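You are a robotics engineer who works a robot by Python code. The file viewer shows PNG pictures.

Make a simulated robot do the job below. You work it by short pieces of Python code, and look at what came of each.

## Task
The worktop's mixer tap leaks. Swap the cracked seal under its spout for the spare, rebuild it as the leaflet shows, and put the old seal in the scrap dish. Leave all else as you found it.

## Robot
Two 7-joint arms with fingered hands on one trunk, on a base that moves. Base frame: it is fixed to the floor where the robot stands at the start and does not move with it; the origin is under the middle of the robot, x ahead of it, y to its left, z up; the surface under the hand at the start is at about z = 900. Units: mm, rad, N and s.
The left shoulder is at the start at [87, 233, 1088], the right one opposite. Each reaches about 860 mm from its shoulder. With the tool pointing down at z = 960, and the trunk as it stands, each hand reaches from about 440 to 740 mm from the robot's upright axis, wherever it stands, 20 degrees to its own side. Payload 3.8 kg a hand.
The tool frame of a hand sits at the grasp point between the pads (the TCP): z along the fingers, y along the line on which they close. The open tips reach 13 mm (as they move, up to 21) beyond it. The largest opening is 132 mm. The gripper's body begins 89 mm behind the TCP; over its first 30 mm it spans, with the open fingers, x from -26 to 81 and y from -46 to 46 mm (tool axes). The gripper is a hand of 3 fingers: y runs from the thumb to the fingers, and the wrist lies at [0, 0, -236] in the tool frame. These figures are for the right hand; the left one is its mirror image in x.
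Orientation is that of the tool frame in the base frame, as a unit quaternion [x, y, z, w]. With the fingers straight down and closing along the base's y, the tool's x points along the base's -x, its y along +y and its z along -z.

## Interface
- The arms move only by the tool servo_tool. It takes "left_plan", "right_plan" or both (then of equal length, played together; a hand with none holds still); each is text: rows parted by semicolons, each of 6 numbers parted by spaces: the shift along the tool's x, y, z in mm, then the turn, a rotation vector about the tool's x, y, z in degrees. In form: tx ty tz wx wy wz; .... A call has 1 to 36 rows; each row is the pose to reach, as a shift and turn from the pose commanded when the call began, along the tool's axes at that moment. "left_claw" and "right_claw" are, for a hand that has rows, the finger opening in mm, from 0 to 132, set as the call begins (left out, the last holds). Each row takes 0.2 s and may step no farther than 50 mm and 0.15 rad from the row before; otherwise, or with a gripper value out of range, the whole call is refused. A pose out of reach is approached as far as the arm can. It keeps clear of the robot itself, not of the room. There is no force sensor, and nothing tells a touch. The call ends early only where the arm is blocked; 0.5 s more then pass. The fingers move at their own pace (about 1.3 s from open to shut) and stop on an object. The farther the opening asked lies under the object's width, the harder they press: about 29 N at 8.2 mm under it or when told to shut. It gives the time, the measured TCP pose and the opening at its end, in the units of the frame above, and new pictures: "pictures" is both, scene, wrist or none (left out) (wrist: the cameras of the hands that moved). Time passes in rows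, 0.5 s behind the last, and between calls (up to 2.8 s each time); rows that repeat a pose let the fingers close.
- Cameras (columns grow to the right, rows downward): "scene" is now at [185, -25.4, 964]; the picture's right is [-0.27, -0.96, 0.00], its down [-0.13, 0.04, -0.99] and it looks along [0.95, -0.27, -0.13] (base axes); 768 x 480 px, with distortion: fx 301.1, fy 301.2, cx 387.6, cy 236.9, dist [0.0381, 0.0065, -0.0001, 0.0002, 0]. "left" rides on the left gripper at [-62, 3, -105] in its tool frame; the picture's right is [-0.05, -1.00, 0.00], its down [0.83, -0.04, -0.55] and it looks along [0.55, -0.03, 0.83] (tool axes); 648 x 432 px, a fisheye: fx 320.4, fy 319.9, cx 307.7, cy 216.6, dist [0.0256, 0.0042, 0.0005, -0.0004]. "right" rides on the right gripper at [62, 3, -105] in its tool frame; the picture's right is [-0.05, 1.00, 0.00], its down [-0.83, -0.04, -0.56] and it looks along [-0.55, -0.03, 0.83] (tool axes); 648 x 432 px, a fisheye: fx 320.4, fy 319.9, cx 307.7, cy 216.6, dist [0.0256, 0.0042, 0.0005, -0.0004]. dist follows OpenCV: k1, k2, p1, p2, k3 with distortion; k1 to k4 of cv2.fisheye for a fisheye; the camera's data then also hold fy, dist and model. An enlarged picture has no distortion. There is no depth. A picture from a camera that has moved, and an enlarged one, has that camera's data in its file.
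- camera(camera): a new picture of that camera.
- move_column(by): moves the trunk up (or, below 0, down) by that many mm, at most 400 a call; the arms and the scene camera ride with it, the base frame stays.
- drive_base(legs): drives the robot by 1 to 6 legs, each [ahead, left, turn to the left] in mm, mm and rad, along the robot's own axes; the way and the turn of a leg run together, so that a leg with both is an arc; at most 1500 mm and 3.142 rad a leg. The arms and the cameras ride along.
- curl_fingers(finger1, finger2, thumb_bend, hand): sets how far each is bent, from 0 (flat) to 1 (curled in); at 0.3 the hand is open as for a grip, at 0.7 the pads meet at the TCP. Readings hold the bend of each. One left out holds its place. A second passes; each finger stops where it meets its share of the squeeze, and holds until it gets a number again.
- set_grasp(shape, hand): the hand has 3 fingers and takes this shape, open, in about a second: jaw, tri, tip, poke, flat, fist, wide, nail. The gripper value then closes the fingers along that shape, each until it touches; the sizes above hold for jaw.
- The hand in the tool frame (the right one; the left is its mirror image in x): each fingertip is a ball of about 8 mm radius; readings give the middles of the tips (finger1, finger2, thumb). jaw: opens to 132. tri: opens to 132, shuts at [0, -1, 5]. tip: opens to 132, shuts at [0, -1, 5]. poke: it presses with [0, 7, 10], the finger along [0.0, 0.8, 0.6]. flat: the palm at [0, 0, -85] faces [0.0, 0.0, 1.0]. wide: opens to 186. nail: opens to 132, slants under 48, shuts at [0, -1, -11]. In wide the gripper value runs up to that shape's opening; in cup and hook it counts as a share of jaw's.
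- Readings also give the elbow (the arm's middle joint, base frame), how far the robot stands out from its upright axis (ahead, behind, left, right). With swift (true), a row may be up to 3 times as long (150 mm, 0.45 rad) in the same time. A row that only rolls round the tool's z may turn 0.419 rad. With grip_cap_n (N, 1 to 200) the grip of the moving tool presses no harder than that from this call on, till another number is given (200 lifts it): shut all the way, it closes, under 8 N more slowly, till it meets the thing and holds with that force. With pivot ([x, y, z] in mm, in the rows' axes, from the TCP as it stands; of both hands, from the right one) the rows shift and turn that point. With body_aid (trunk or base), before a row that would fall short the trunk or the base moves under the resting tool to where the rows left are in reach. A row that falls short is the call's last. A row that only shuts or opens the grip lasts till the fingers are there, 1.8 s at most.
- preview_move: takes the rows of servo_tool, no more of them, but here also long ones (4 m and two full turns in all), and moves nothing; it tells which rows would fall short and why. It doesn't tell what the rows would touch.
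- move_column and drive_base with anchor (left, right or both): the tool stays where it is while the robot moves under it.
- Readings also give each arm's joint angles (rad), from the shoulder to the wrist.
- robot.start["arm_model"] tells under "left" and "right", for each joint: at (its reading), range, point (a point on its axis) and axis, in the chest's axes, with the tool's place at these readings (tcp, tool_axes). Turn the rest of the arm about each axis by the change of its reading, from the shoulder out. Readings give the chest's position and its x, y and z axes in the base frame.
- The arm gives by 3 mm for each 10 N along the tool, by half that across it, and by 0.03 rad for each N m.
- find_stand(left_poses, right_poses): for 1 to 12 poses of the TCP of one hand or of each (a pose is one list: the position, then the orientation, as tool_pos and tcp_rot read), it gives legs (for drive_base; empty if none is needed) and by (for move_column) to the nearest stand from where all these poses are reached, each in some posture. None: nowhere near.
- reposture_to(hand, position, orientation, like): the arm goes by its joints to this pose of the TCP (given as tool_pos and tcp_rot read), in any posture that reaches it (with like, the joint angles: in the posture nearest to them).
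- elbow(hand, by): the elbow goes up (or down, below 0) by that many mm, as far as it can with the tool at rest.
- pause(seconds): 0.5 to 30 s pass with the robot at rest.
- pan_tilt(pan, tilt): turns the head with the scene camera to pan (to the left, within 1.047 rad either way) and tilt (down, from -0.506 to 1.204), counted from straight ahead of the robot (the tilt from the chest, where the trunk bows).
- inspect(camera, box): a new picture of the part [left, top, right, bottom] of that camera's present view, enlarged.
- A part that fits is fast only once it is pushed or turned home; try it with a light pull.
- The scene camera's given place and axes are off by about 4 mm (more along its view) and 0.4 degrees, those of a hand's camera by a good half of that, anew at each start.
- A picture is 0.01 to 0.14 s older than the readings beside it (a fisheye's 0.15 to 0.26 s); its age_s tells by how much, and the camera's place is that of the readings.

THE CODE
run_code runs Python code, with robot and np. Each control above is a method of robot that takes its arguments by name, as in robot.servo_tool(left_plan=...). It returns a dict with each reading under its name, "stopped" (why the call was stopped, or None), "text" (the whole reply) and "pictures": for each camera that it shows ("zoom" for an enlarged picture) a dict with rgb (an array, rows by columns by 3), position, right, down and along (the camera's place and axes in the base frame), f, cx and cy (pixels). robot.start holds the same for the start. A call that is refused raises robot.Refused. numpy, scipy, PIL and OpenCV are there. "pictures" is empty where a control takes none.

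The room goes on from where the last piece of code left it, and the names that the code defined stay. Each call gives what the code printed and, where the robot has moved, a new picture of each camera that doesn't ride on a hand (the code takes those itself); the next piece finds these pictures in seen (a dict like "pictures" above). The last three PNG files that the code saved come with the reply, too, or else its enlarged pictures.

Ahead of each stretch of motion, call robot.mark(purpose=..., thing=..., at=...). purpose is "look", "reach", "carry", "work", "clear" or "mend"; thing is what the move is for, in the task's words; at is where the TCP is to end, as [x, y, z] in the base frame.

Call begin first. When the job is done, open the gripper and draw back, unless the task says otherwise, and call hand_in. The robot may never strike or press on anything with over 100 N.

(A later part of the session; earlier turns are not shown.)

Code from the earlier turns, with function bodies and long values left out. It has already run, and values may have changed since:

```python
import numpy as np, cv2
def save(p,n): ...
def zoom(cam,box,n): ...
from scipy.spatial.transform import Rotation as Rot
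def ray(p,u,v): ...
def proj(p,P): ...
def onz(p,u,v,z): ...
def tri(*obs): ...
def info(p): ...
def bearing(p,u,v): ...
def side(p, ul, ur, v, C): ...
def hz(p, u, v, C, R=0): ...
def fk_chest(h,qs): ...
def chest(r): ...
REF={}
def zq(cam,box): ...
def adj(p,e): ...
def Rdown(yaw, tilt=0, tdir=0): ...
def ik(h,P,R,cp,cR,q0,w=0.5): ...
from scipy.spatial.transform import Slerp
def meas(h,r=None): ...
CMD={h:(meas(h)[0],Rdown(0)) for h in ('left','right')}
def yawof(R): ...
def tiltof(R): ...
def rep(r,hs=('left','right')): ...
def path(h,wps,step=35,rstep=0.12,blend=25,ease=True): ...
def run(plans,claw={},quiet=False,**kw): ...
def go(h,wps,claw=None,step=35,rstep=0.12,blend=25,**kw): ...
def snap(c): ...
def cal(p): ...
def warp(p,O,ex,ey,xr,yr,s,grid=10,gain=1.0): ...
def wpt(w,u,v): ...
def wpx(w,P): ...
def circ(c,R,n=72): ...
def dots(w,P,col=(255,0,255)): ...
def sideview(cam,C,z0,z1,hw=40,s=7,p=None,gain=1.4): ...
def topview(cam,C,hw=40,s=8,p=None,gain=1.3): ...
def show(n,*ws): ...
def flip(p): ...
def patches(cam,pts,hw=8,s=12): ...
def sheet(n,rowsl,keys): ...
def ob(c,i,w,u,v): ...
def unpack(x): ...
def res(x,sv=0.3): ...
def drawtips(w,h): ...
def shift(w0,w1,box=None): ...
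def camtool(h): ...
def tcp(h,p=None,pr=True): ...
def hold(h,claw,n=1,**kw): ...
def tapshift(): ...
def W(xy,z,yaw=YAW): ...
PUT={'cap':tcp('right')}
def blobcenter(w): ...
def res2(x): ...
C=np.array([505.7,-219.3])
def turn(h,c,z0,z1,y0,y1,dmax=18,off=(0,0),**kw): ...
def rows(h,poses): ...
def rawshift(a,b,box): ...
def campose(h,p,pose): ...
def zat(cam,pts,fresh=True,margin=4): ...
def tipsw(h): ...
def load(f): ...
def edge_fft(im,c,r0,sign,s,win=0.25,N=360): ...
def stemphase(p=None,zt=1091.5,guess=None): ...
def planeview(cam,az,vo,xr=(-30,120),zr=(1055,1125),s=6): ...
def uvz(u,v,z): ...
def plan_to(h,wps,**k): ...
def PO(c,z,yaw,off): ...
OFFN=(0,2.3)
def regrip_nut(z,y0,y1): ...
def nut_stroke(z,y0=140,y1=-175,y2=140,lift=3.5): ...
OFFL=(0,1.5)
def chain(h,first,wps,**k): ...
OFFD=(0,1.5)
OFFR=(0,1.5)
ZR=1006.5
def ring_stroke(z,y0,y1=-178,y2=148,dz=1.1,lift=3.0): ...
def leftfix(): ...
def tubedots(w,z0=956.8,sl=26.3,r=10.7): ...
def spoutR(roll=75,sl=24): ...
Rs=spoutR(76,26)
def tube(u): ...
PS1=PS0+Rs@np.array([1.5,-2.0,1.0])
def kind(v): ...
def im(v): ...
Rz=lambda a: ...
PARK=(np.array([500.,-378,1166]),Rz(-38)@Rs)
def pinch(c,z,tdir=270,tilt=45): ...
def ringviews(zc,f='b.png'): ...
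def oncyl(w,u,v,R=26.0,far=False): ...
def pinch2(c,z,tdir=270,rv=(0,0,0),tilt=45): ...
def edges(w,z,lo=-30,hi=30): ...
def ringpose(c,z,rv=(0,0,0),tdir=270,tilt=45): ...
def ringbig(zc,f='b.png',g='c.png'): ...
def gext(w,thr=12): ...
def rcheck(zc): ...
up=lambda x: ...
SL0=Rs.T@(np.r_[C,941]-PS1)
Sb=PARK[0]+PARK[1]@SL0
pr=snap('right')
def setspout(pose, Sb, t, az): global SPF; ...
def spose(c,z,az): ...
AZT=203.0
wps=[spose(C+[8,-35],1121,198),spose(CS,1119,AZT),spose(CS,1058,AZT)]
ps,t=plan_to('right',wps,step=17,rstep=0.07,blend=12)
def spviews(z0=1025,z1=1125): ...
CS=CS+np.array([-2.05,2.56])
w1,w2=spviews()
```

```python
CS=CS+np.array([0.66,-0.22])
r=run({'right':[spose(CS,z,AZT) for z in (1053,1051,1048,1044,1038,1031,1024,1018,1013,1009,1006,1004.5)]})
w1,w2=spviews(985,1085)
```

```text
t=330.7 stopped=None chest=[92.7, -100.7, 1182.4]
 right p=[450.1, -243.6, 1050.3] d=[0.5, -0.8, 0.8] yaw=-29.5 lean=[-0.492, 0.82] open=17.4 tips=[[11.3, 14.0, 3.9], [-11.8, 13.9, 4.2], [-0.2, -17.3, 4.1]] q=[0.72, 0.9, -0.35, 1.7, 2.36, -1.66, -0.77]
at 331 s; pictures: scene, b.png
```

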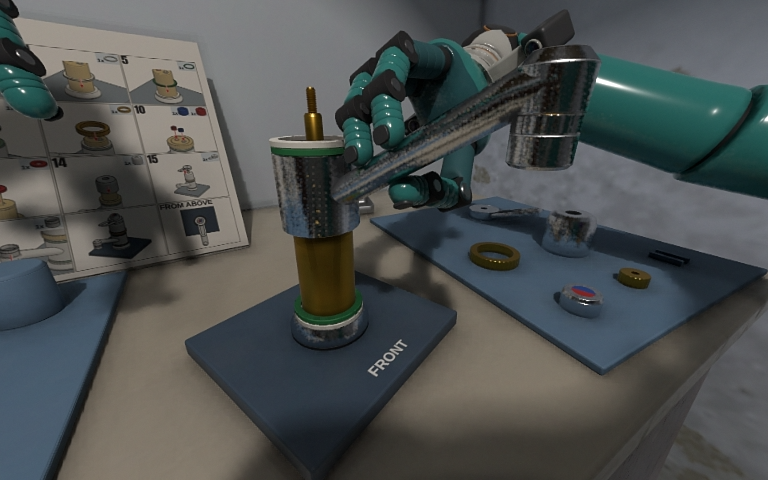

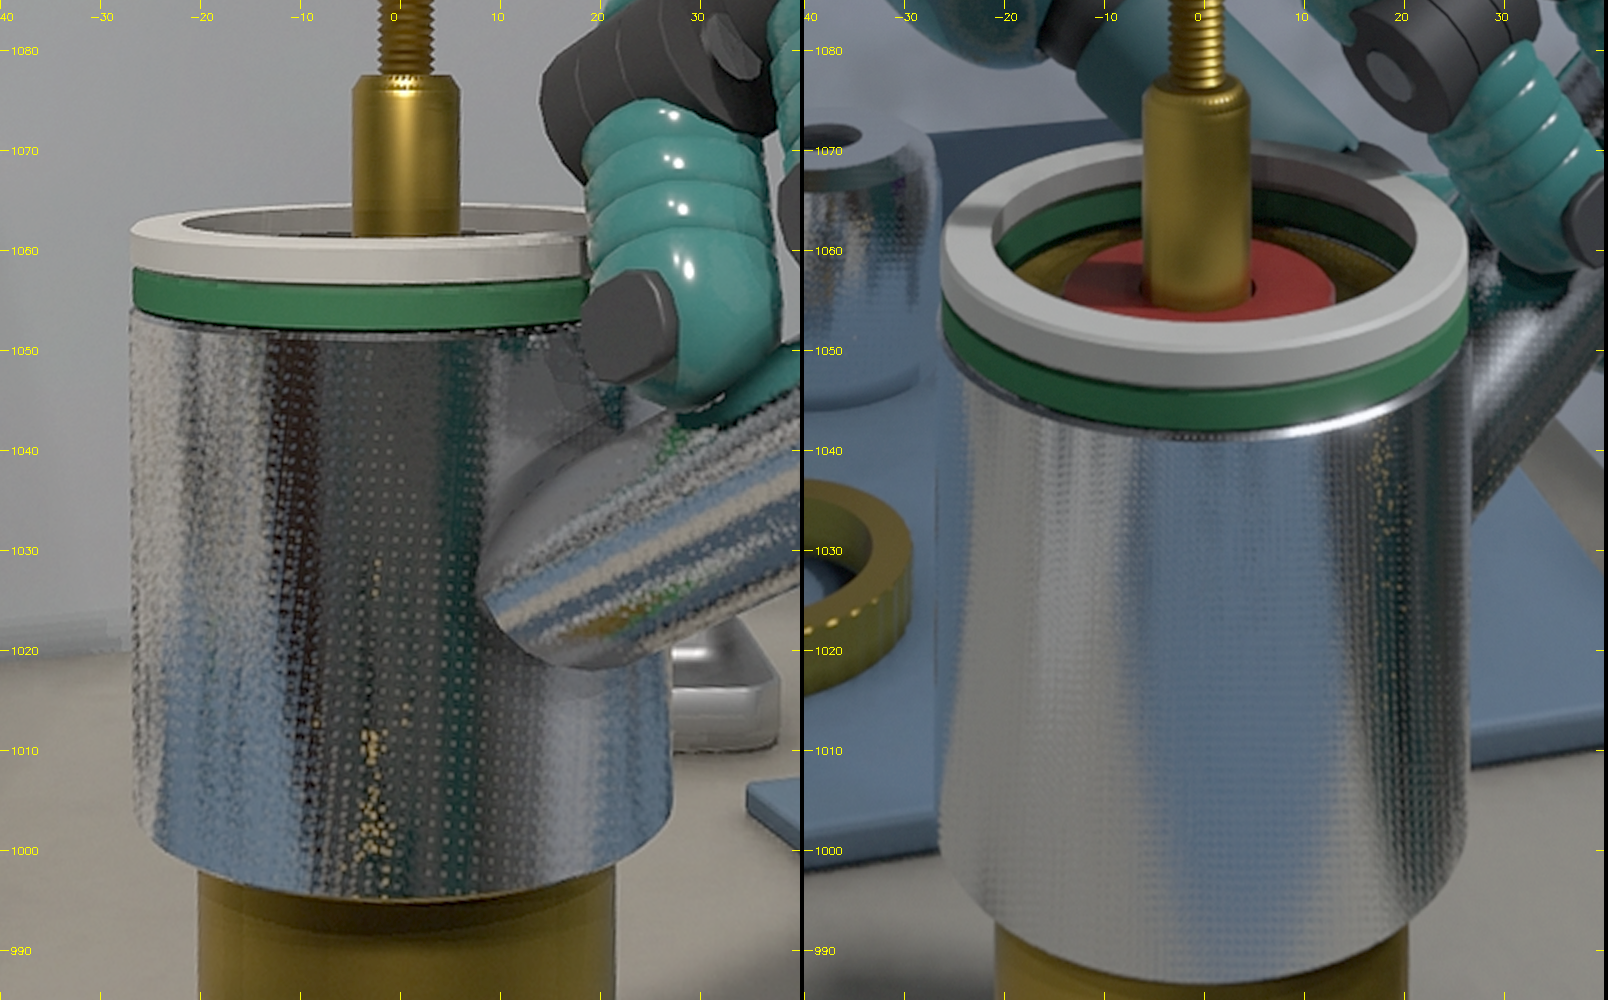

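```python
CS=CS+np.array([-0.26,-0.85])
r=run({'right':[spose(CS,z,AZT) for z in (1004.3,1003,1001,999,996.5,994,991,987,984)]})
w1,w2=spviews(965,1065)
```

```text
t=332.9 stopped=None chest=[92.7, -100.7, 1182.4]
 right p=[450.1, -243.2, 1029.2] d=[0.7, 0.4, 0.2] yaw=-29.8 lean=[-0.493, 0.82] open=17.4 tips=[[11.3, 14.0, 3.9], [-11.8, 13.9, 4.2], [-0.2, -17.8, 3.5]] q=[0.69, 0.88, -0.36, 1.68, 2.33, -1.66, -0.81]
at 333 s; pictures: scene, b.png
```

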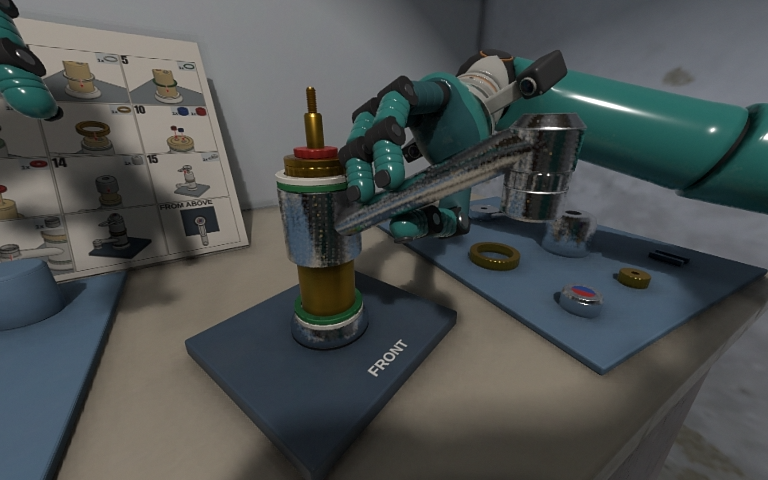

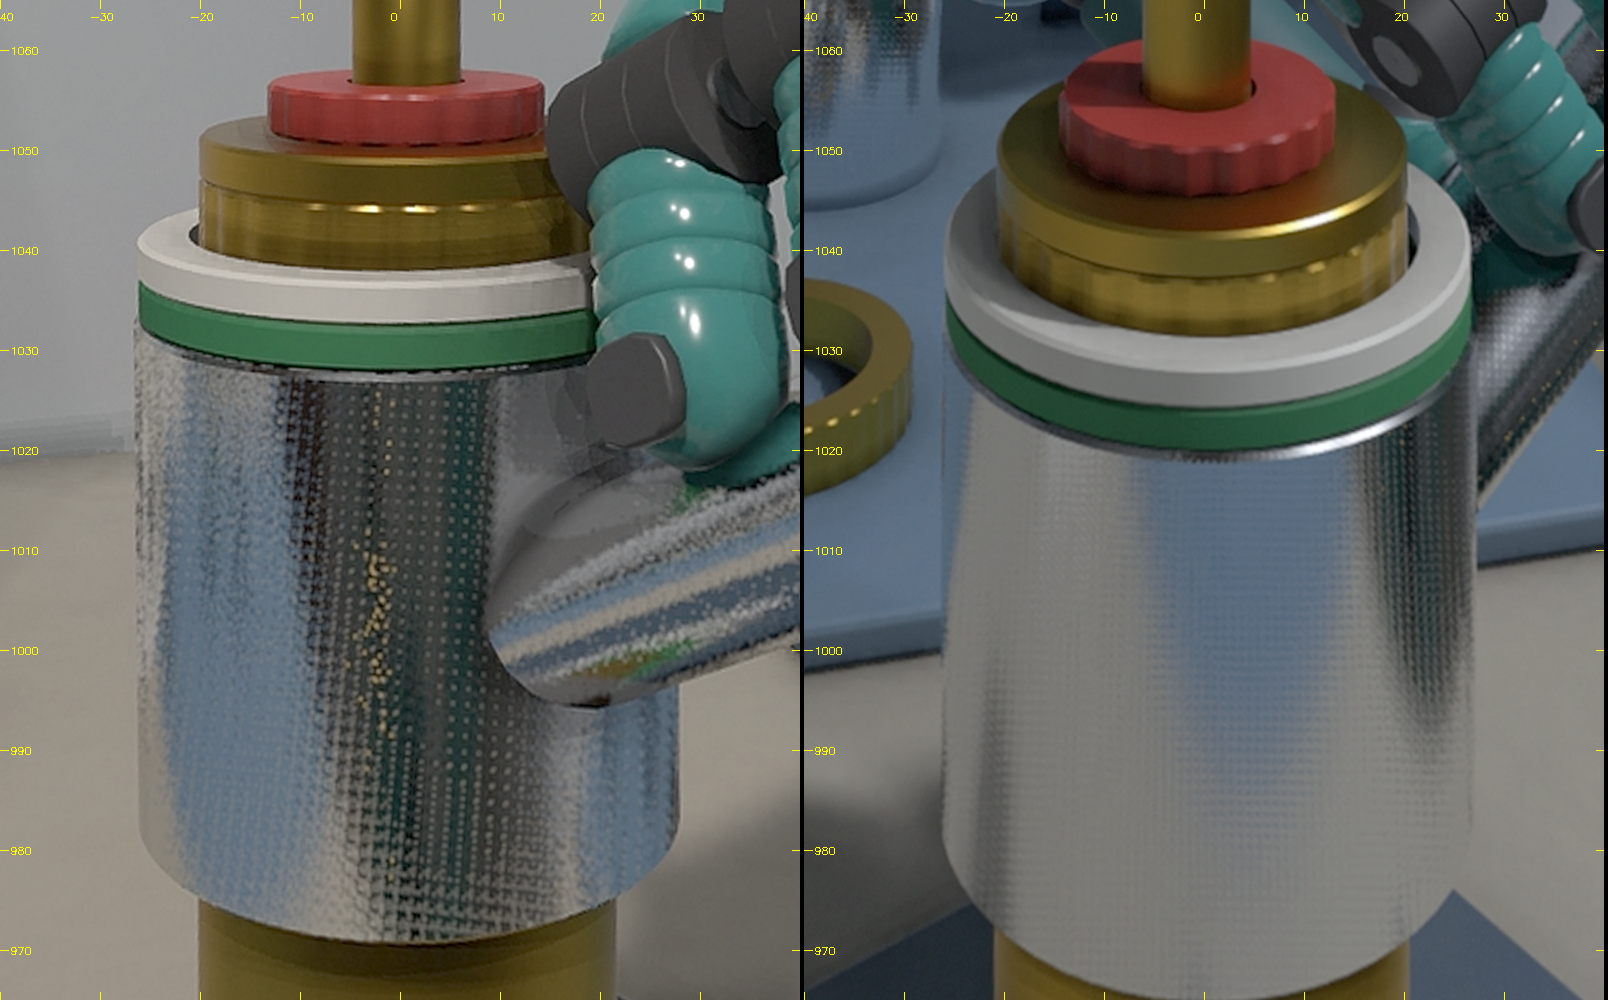

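```python
CS=CS+np.array([0.35,-0.15])
r=run({'right':[spose(CS,z,AZT) for z in (981,976,970,965,961,957,953,949,945,942.5,941,940.3)]})
w1=sideview('scene',C,900,1100,hw=130,s=4); w2=sideview('left',C,900,1100,hw=100,s=4); show('c.png',w1,w2)
w1,w2=spviews(910,1010)
def headaz():
    # azimuth of the spout from its head's top disc, seen by the left and scene cameras
    out=[]
    for cam in ('scene','left'):
        w=topview(cam,np.r_[C,0]+[133*np.cos(np.radians(203)),133*np.sin(np.radians(203)),1031],hw=35,s=8,gain=1.6)
        for a in (195,200.6,206.9): dots(w,circ(np.r_[C,0]+[133*np.cos(np.radians(a)),133*np.sin(np.radians(a)),1031],8 if a==200.6 else 0.3,24),(255,0,255) if a==200.6 else (0,255,255))
        out.append(w)
    return out
show('a.png',*headaz())
```

```text
t=335.5 stopped=None chest=[92.6, -100.7, 1182.4]
 right p=[449.0, -243.8, 986.3] d=[-0.7, -0.0, 1.0] yaw=-29.8 lean=[-0.493, 0.82] open=17.4 tips=[[11.3, 14.0, 3.9], [-11.8, 13.9, 4.2], [-0.2, -17.8, 3.5]] q=[0.64, 0.85, -0.39, 1.63, 2.27, -1.68, -0.9]
at 336 s; pictures: scene, c.png, b.png, a.png
```

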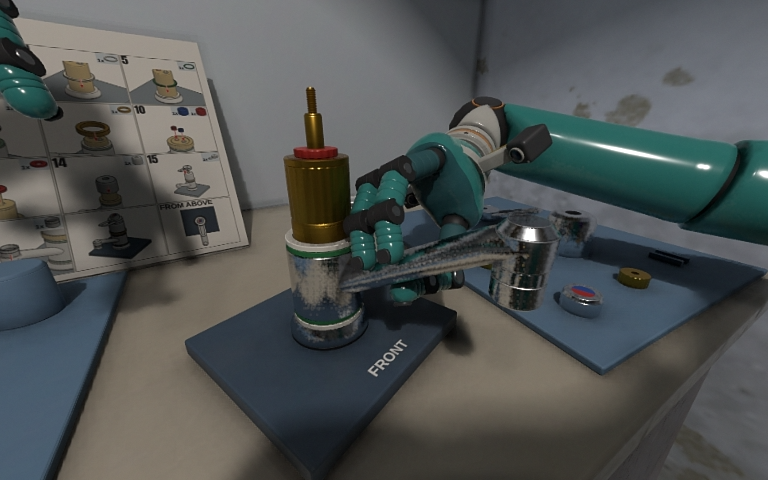

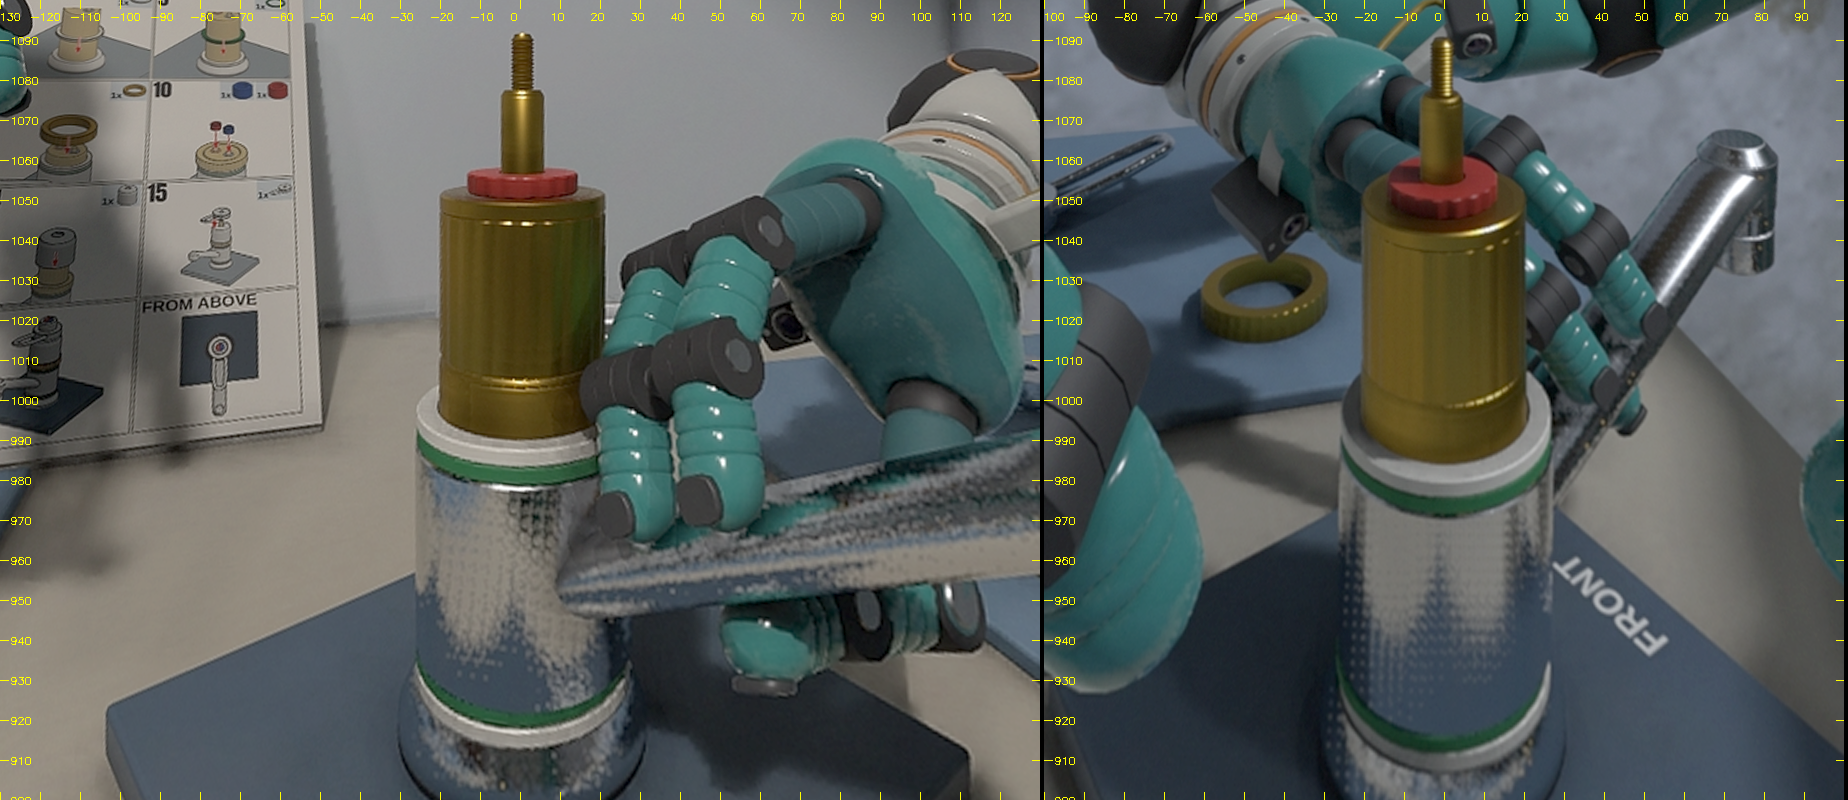

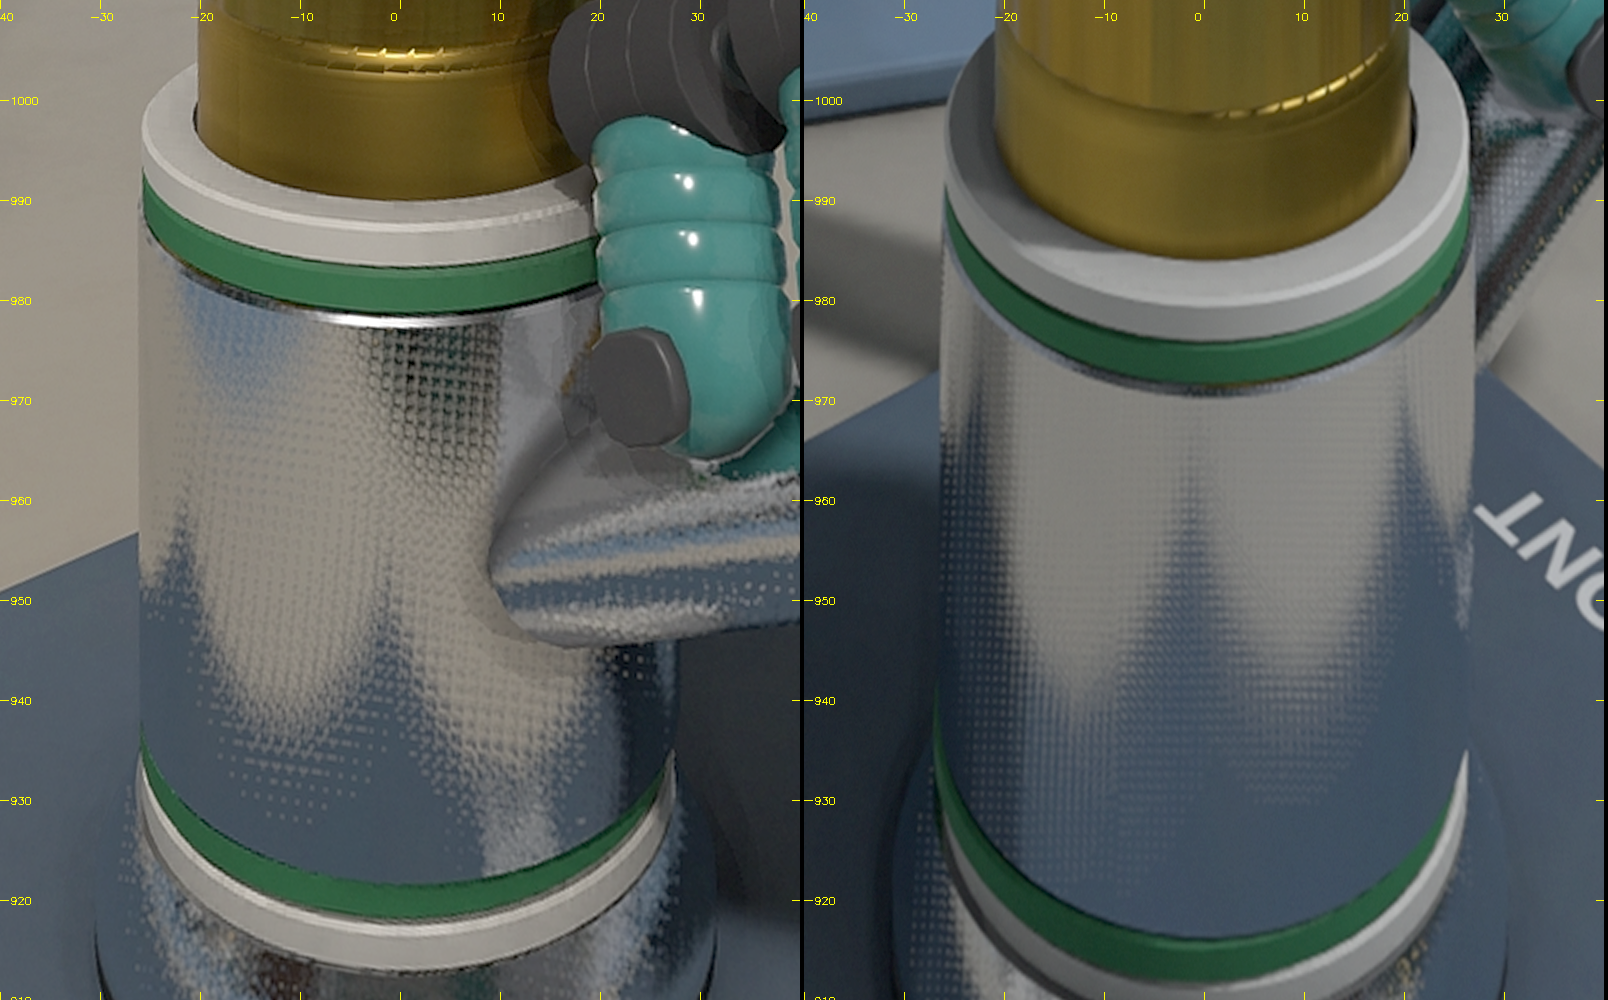

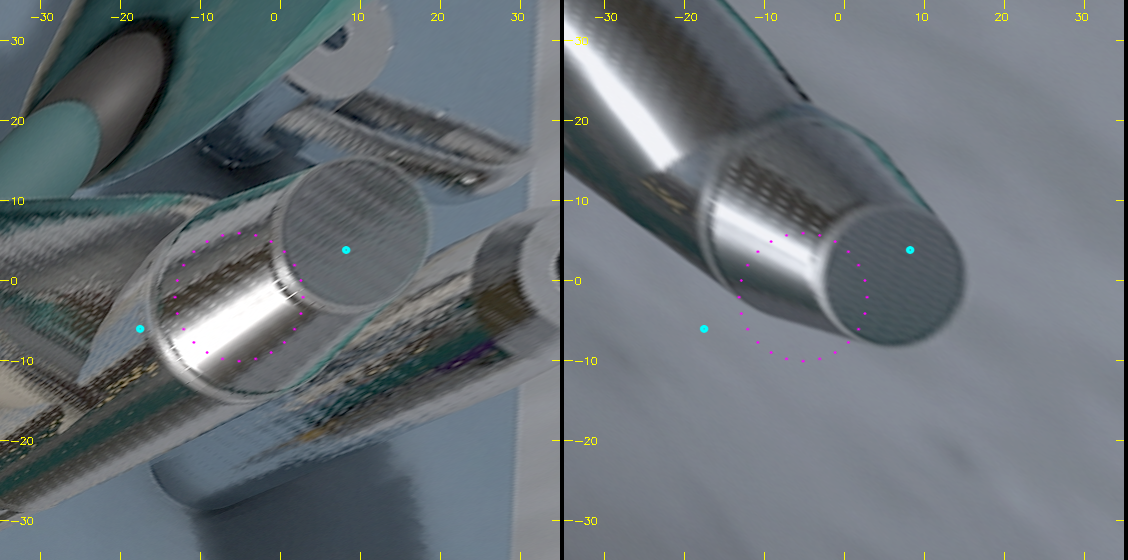

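```python
def aboutC(pose,a): return (np.r_[C,0]+Rz(a)@(pose[0]-np.r_[C,0]),Rz(a)@pose[1])
c0=CMD['right']
r=run({'right':[aboutC(c0,-1.5),aboutC(c0,-3.0)]},quiet=True)
robot.mark(purpose='clear',thing='spout',at=list(map(float,CMD['right'][0]-45*CMD['right'][1][:,2])))
c0=CMD['right']; zt=c0[1][:,2]; xt=c0[1][:,0]
ps=[c0,(c0[0]+1*xt,c0[1]),(c0[0]+2*xt-6*zt,c0[1]),(c0[0]+2*xt-20*zt,c0[1]),(c0[0]+2*xt-36*zt,c0[1]),(c0[0]+2*xt-45*zt,c0[1])]
r=run({'right':ps},{'right':30})
w1=sideview('scene',C,900,1100,hw=130,s=4); w2=sideview('left',C,900,1100,hw=100,s=4); show('c.png',w1,w2)
print(PUT.keys()); print({k:(v[0].round(1),round(yawof(v[1]),1)) for k,v in PUT.items()}, OFFR,OFFD,OFFL,OFFN,ZR)
```

```text
t=338.8 stopped=None chest=[93.3, -100.6, 1181.9]
 right p=[466.9, -280.4, 999.1] d=[-0.1, -0.9, -0.1] yaw=-32.8 lean=[-0.451, 0.844] open=30.9 tips=[[12.0, 22.2, 4.9], [-12.5, 22.9, 4.5], [-0.5, -23.6, 3.3]] q=[0.65, 0.91, -0.35, 1.56, 2.32, -1.72, -0.93]
dict_keys(['cap', 'nut', 'lever', 'dome', 'ring'])
{'cap': (array([ 415.8, -430.6,  922.1]), np.float64(20.7)), 'nut': (array([ 415. , -520. ,  922.5]), np.float64(80.0)), 'lever': (array([ 650. , -560. ,  922.3]), np.float64(20.6)), 'dome': (array([ 500. , -545. ,  942.2]), np.float64(20.6)), 'ring': (array([ 525. , -440. ,  922.3]), np.float64(90.0))} (0, 1.5) (0, 1.5) (0, 1.5) (0, 2.3) 1006.5
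at 339 s; pictures: scene, c.png
```

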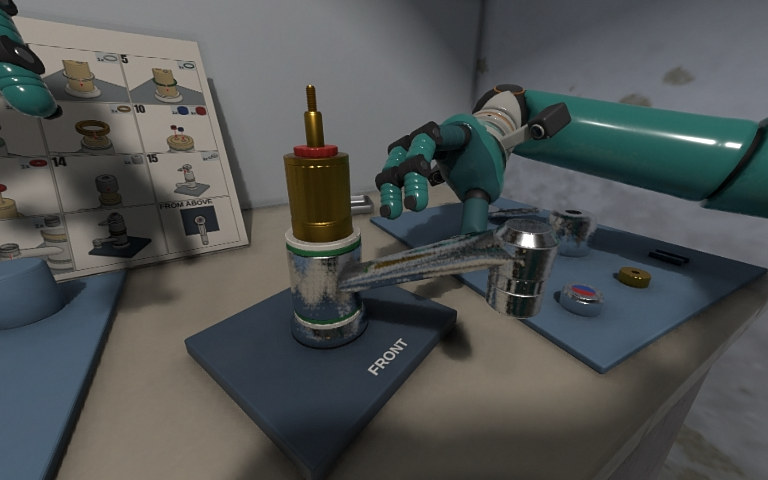

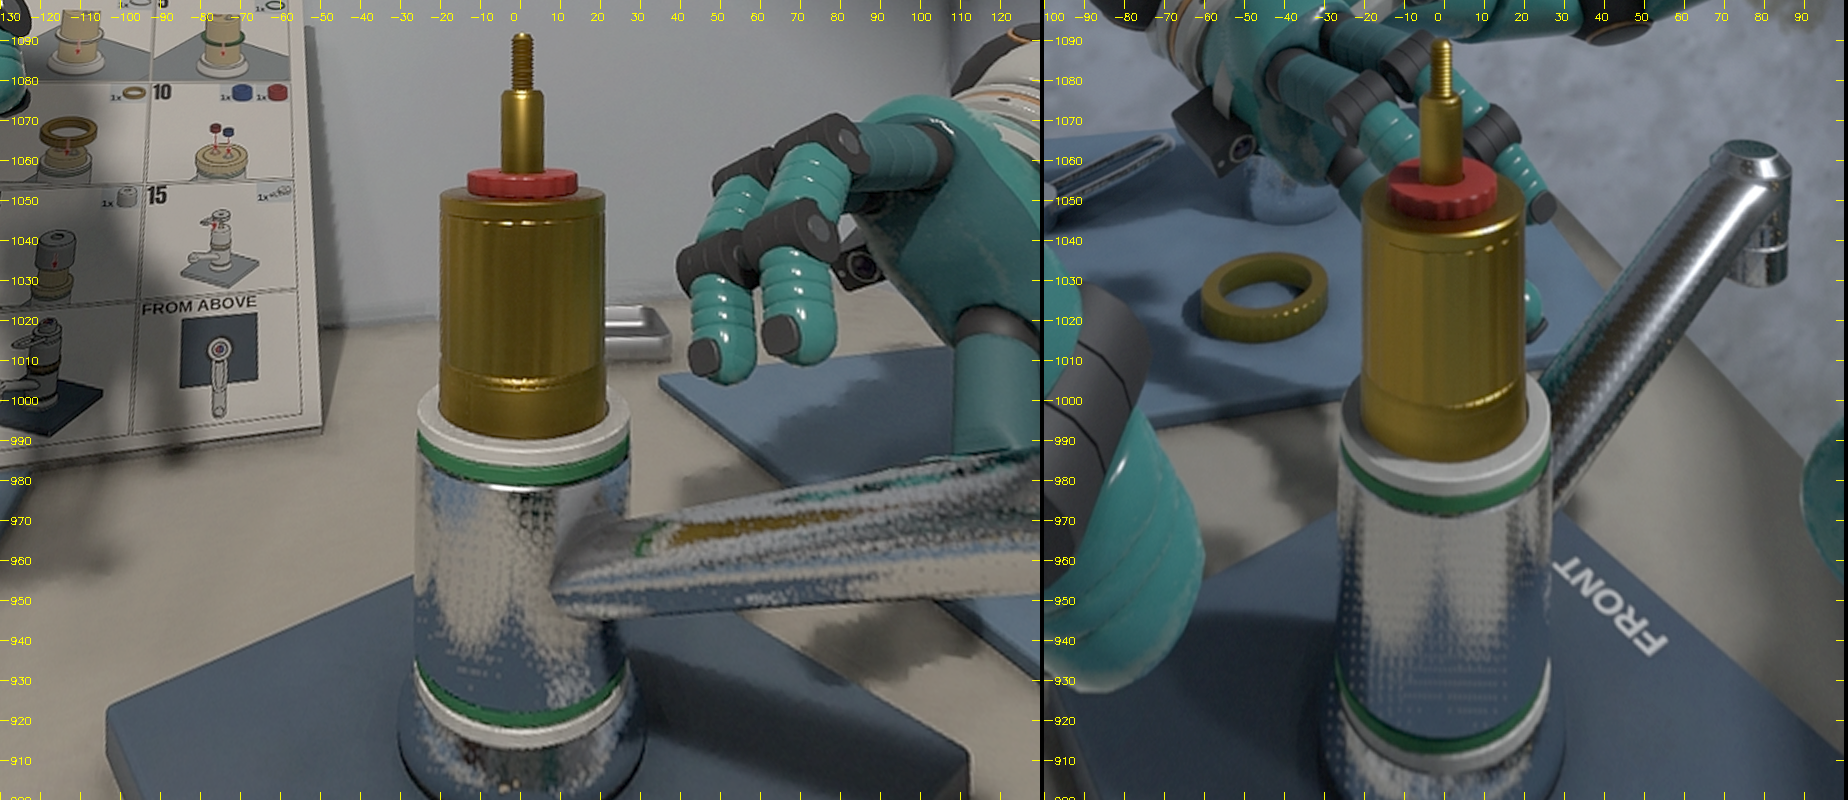

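```python
RN=np.array([525.,-439.5]); YP=60
c0=CMD['right']; G=PO(RN,944,YP,OFFR)
sl=Slerp([0,1],Rot.from_matrix([c0[1],G[1]]))
wps=[(c0[0]+[12,-30,8],sl(0.1).as_matrix()),(np.array([512,-400,1000.]),sl(0.7).as_matrix()),PO(RN,968,YP,OFFR),G]
ps,t=plan_to('right',wps,step=25,rstep=0.13,blend=15); print(len(ps),t[:80])
robot.mark(purpose='reach',thing='ring nut',at=list(map(float,PO(RN,922.6,YP,OFFR)[0])))
r=run({'right':ps},{'right':74})
w=topview('right',np.r_[RN,922.5],hw=55,s=8,gain=1.5); dots(w,circ(np.r_[RN,922.5],28.4)); dots(w,circ(np.r_[RN,922.5],21.6))
ws=topview('scene',np.r_[RN,922.5],hw=55,s=8,gain=1.5); dots(ws,circ(np.r_[RN,922.5],28.4))
show('b.png',w,ws)
```

```text
15 every row is in reach
right fingertips at the last pose, as now bent (base frame
t=342.2 stopped=None chest=[92.6, -100.7, 1182.4]
 right p=[527.1, -442.0, 946.2] d=[0.8, -1.8, 2.2] yaw=59.7 lean=[-0.001, 0.002] open=72.9 tips=[[12.0, 45.1, 5.0], [-12.1, 45.0, 5.4], [0.6, -45.5, 4.4]] q=[1.01, 1.36, -0.82, 1.9, 1.54, -1.59, -1.86]
at 342 s; pictures: scene, b.png
```

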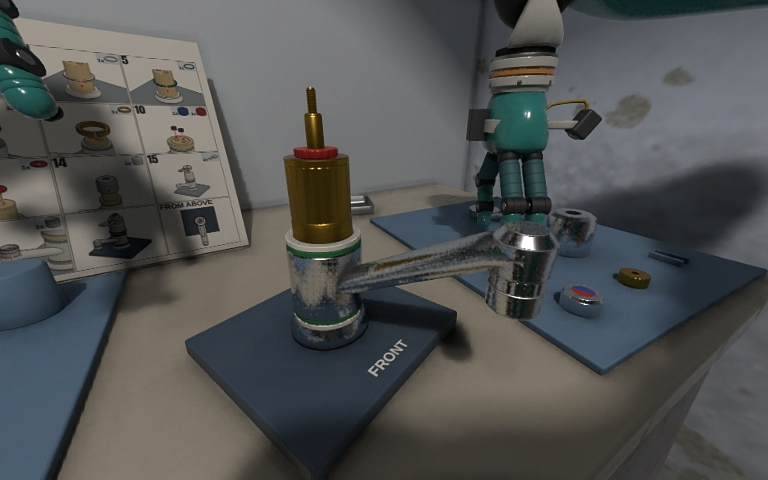

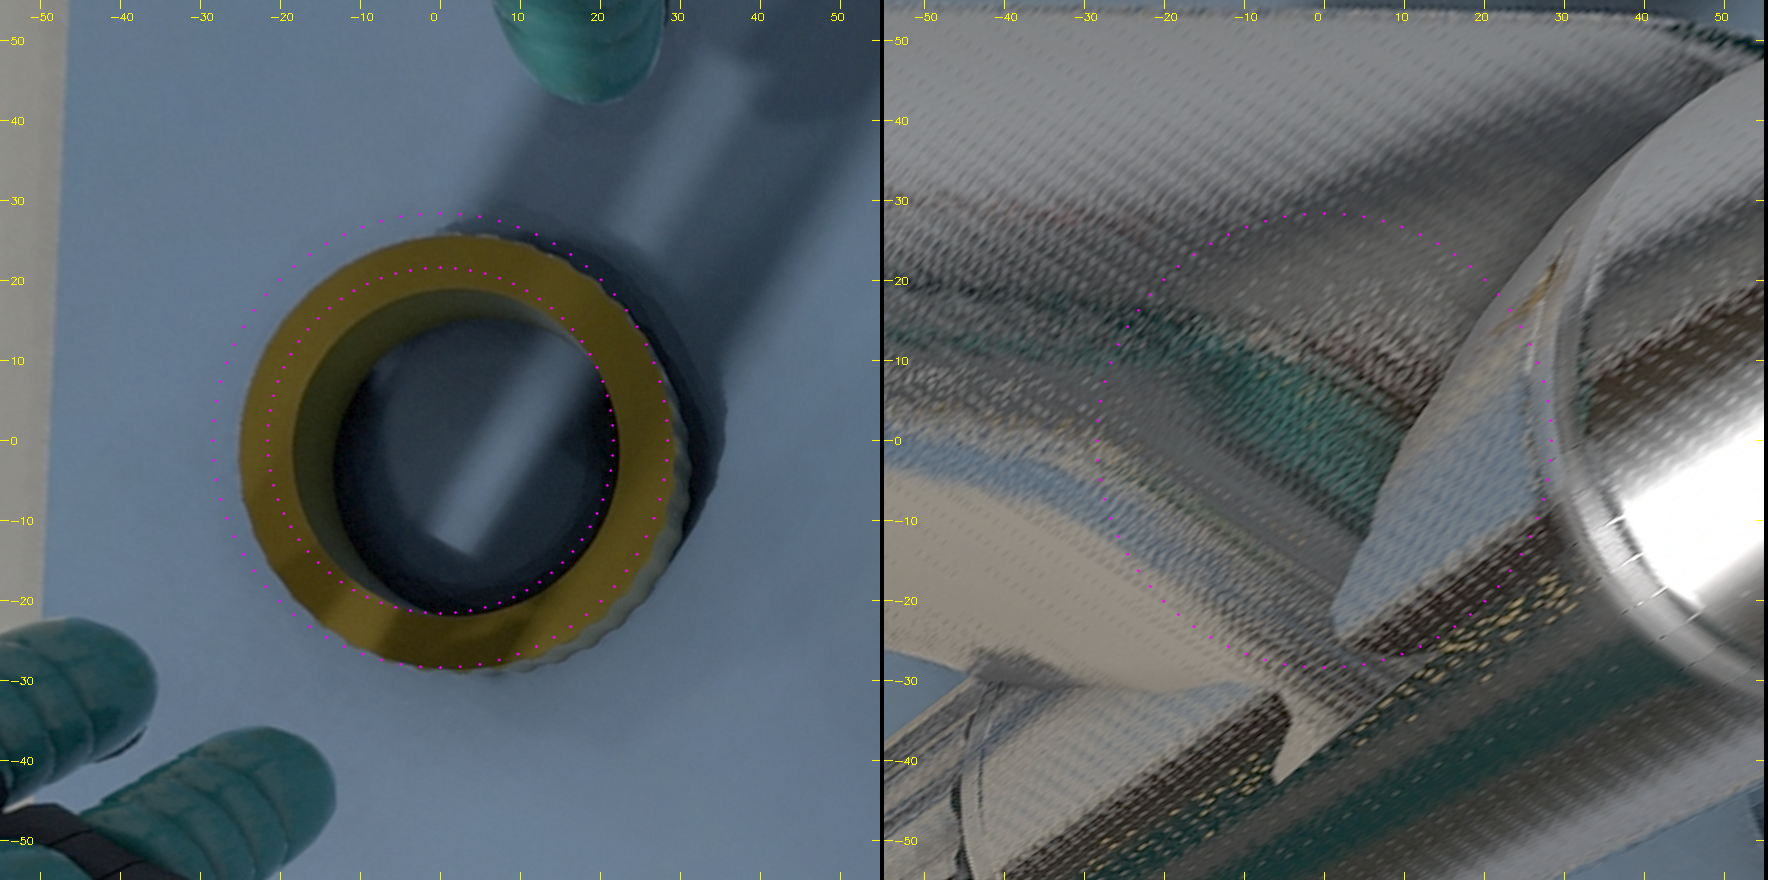

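```python
r=go('right',[PO(RN,921.5,YP,OFFR)],claw=68,step=9)
w=sideview('right',RN,895,945,hw=55,s=9,gain=1.6); wl=sideview('left',RN,885,955,hw=55,s=8,gain=1.6); show('b.png',w,wl)
```

```text
t=343.2 stopped=None chest=[92.5, -100.6, 1182.4]
 right p=[527.4, -441.2, 921.8] d=[1.1, -0.9, 0.3] yaw=59.7 lean=[-0.002, 0.003] open=67.2 tips=[[11.3, 42.3, 4.7], [-11.6, 42.3, 5.8], [0.0, -42.8, 3.8]] q=[0.97, 1.34, -0.84, 1.89, 1.5, -1.55, -1.87]
at 343 s; pictures: scene, b.png
```

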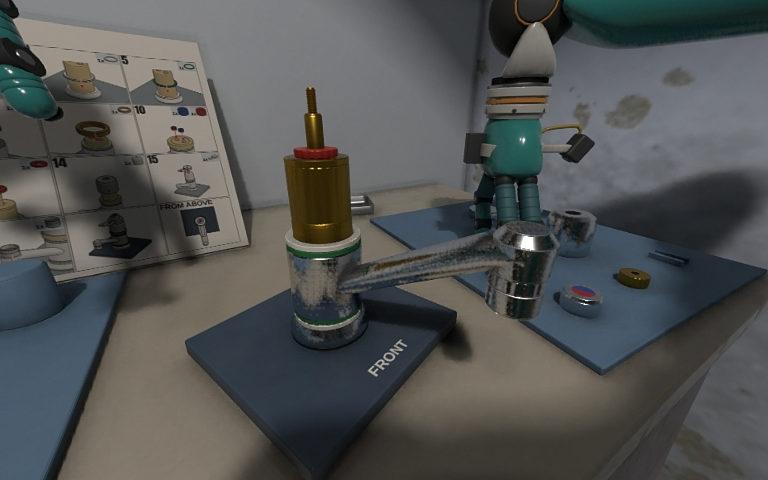

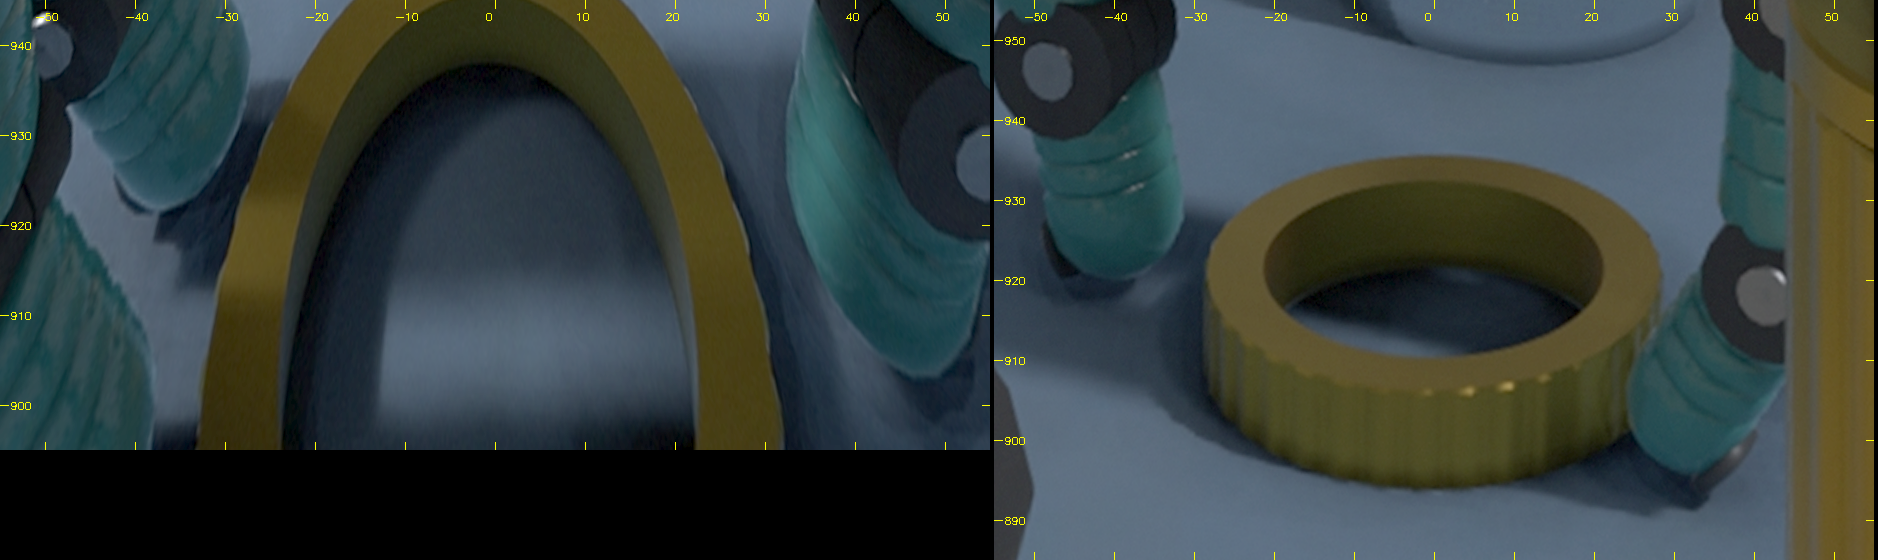

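```python
r=hold('right',42,n=3); 
w=topview('right',np.r_[RN,920],hw=50,s=8,gain=1.5)
robot.mark(purpose='carry',thing='ring nut',at=list(map(float,PO(C,1015,148,OFFR)[0])))
wps=[PO(RN,950,YP,OFFR),PO((520,-385),1075,90,OFFR),PO(C+[2,-50],1126,128,OFFR),PO(C,1124,142,OFFR),PO(C,1071,148,OFFR)]
ps,t=plan_to('right',wps,step=30,rstep=0.13,blend=16); print(len(ps),t[:80])
print([(p-np.r_[C,0]).round(0).tolist() for p,R in ps[-8:]])
r=run({'right':ps})
w1=sideview('scene',C,1030,1090,hw=45,s=10,gain=1.6); w2=sideview('left',C,1030,1090,hw=45,s=10,gain=1.6); show('b.png',w1,w2); show('c.png',w)
```

```text
t=344.5 stopped=None chest=[92.5, -100.7, 1182.4]
 right p=[527.2, -441.4, 921.5] d=[0.9, -1.1, 0.0] yaw=59.7 lean=[-0.002, 0.003] open=49.8 tips=[[12.2, 34.0, 5.4], [-12.1, 32.5, 5.1], [0.0, -31.7, 3.3]] q=[0.97, 1.34, -0.84, 1.89, 1.5, -1.55, -1.87]
16 every row is in reach
right fingertips at the last pose, as now bent (base frame
[[9.0, -102.0, 1103.0], [7.0, -80.0, 1113.0], [4.0, -58.0, 1122.0], [2.0, -33.0, 1125.0], [1.0, -8.0, 1123.0], [1.0, 1.0, 1104.0], [1.0, 1.0, 1081.0], [1.0, 1.0, 1071.0]]
t=348.2 stopped=None chest=[92.9, -100.7, 1182.2]
 right p=[508.1, -218.2, 1072.2] d=[1.6, -0.2, 1.2] yaw=147.8 lean=[0.001, 0.004] open=49.4 tips=[[12.5, 33.0, 4.8], [-12.1, 32.5, 5.1], [0.0, -31.7, 3.3]] q=[1.62, 0.95, -1.03, 1.92, 1.77, -1.77, -2.81]
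at 348 s; pictures: scene, b.png, c.png
```

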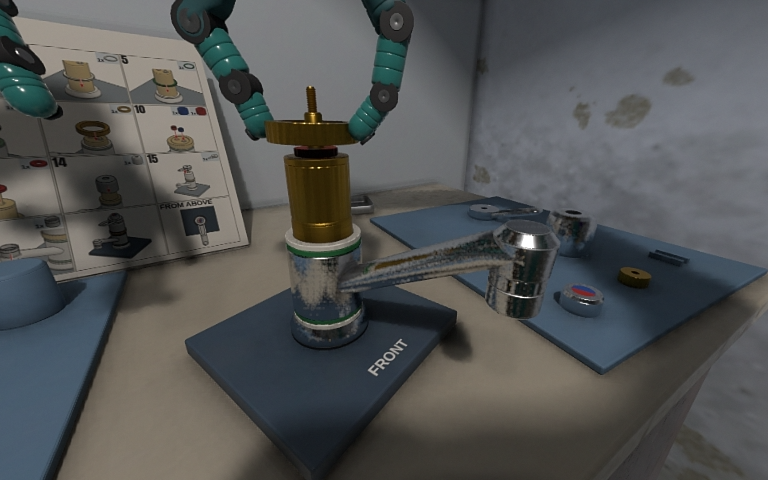

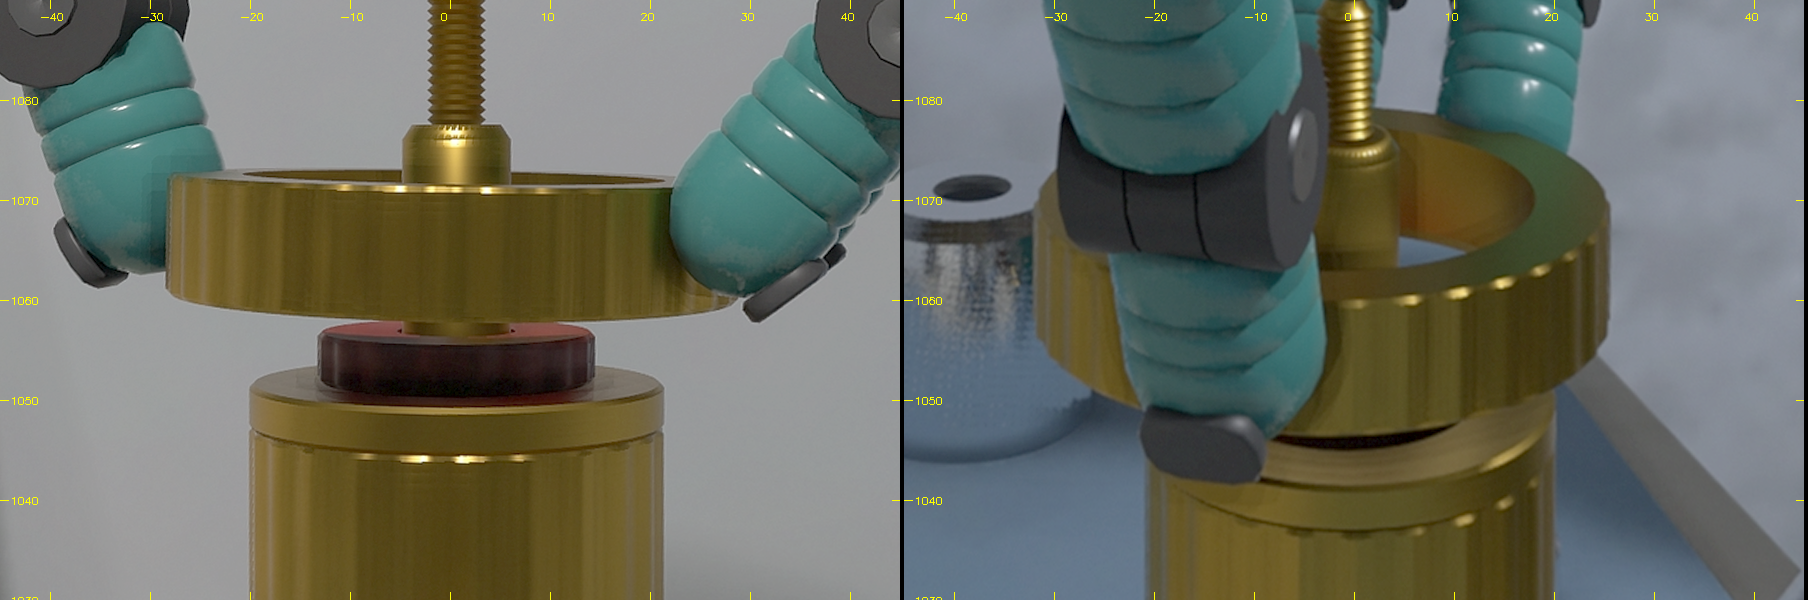

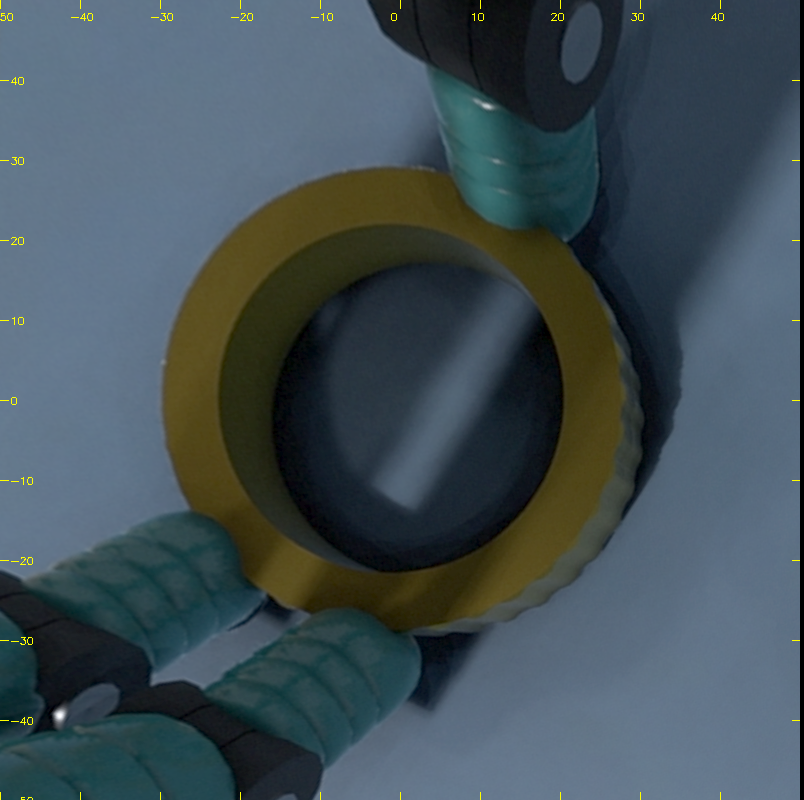

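```python
CR=C+np.array([-2.74,0.79])
r=run({'right':[PO(CR,1068,148,OFFR),PO(CR,1065,148,OFFR)]})
w1=sideview('scene',C,1030,1080,hw=38,s=12,gain=1.6); w2=sideview('left',C,1030,1080,hw=38,s=12,gain=1.6); show('b.png',w1,w2)
w=topview('right',np.r_[C,1066],hw=40,s=10,gain=1.5); show('c.png',w)
```

```text
t=349.1 stopped=None chest=[92.9, -100.7, 1182.1]
 right p=[505.6, -218.1, 1067.3] d=[1.8, -0.9, 2.3] yaw=147.8 lean=[0.001, 0.004] open=48.9 tips=[[12.5, 33.0, 4.8], [-12.1, 32.5, 5.1], [0.0, -31.7, 3.3]] q=[1.61, 0.95, -1.04, 1.93, 1.76, -1.76, -2.8]
at 349 s; pictures: scene, b.png, c.png
```

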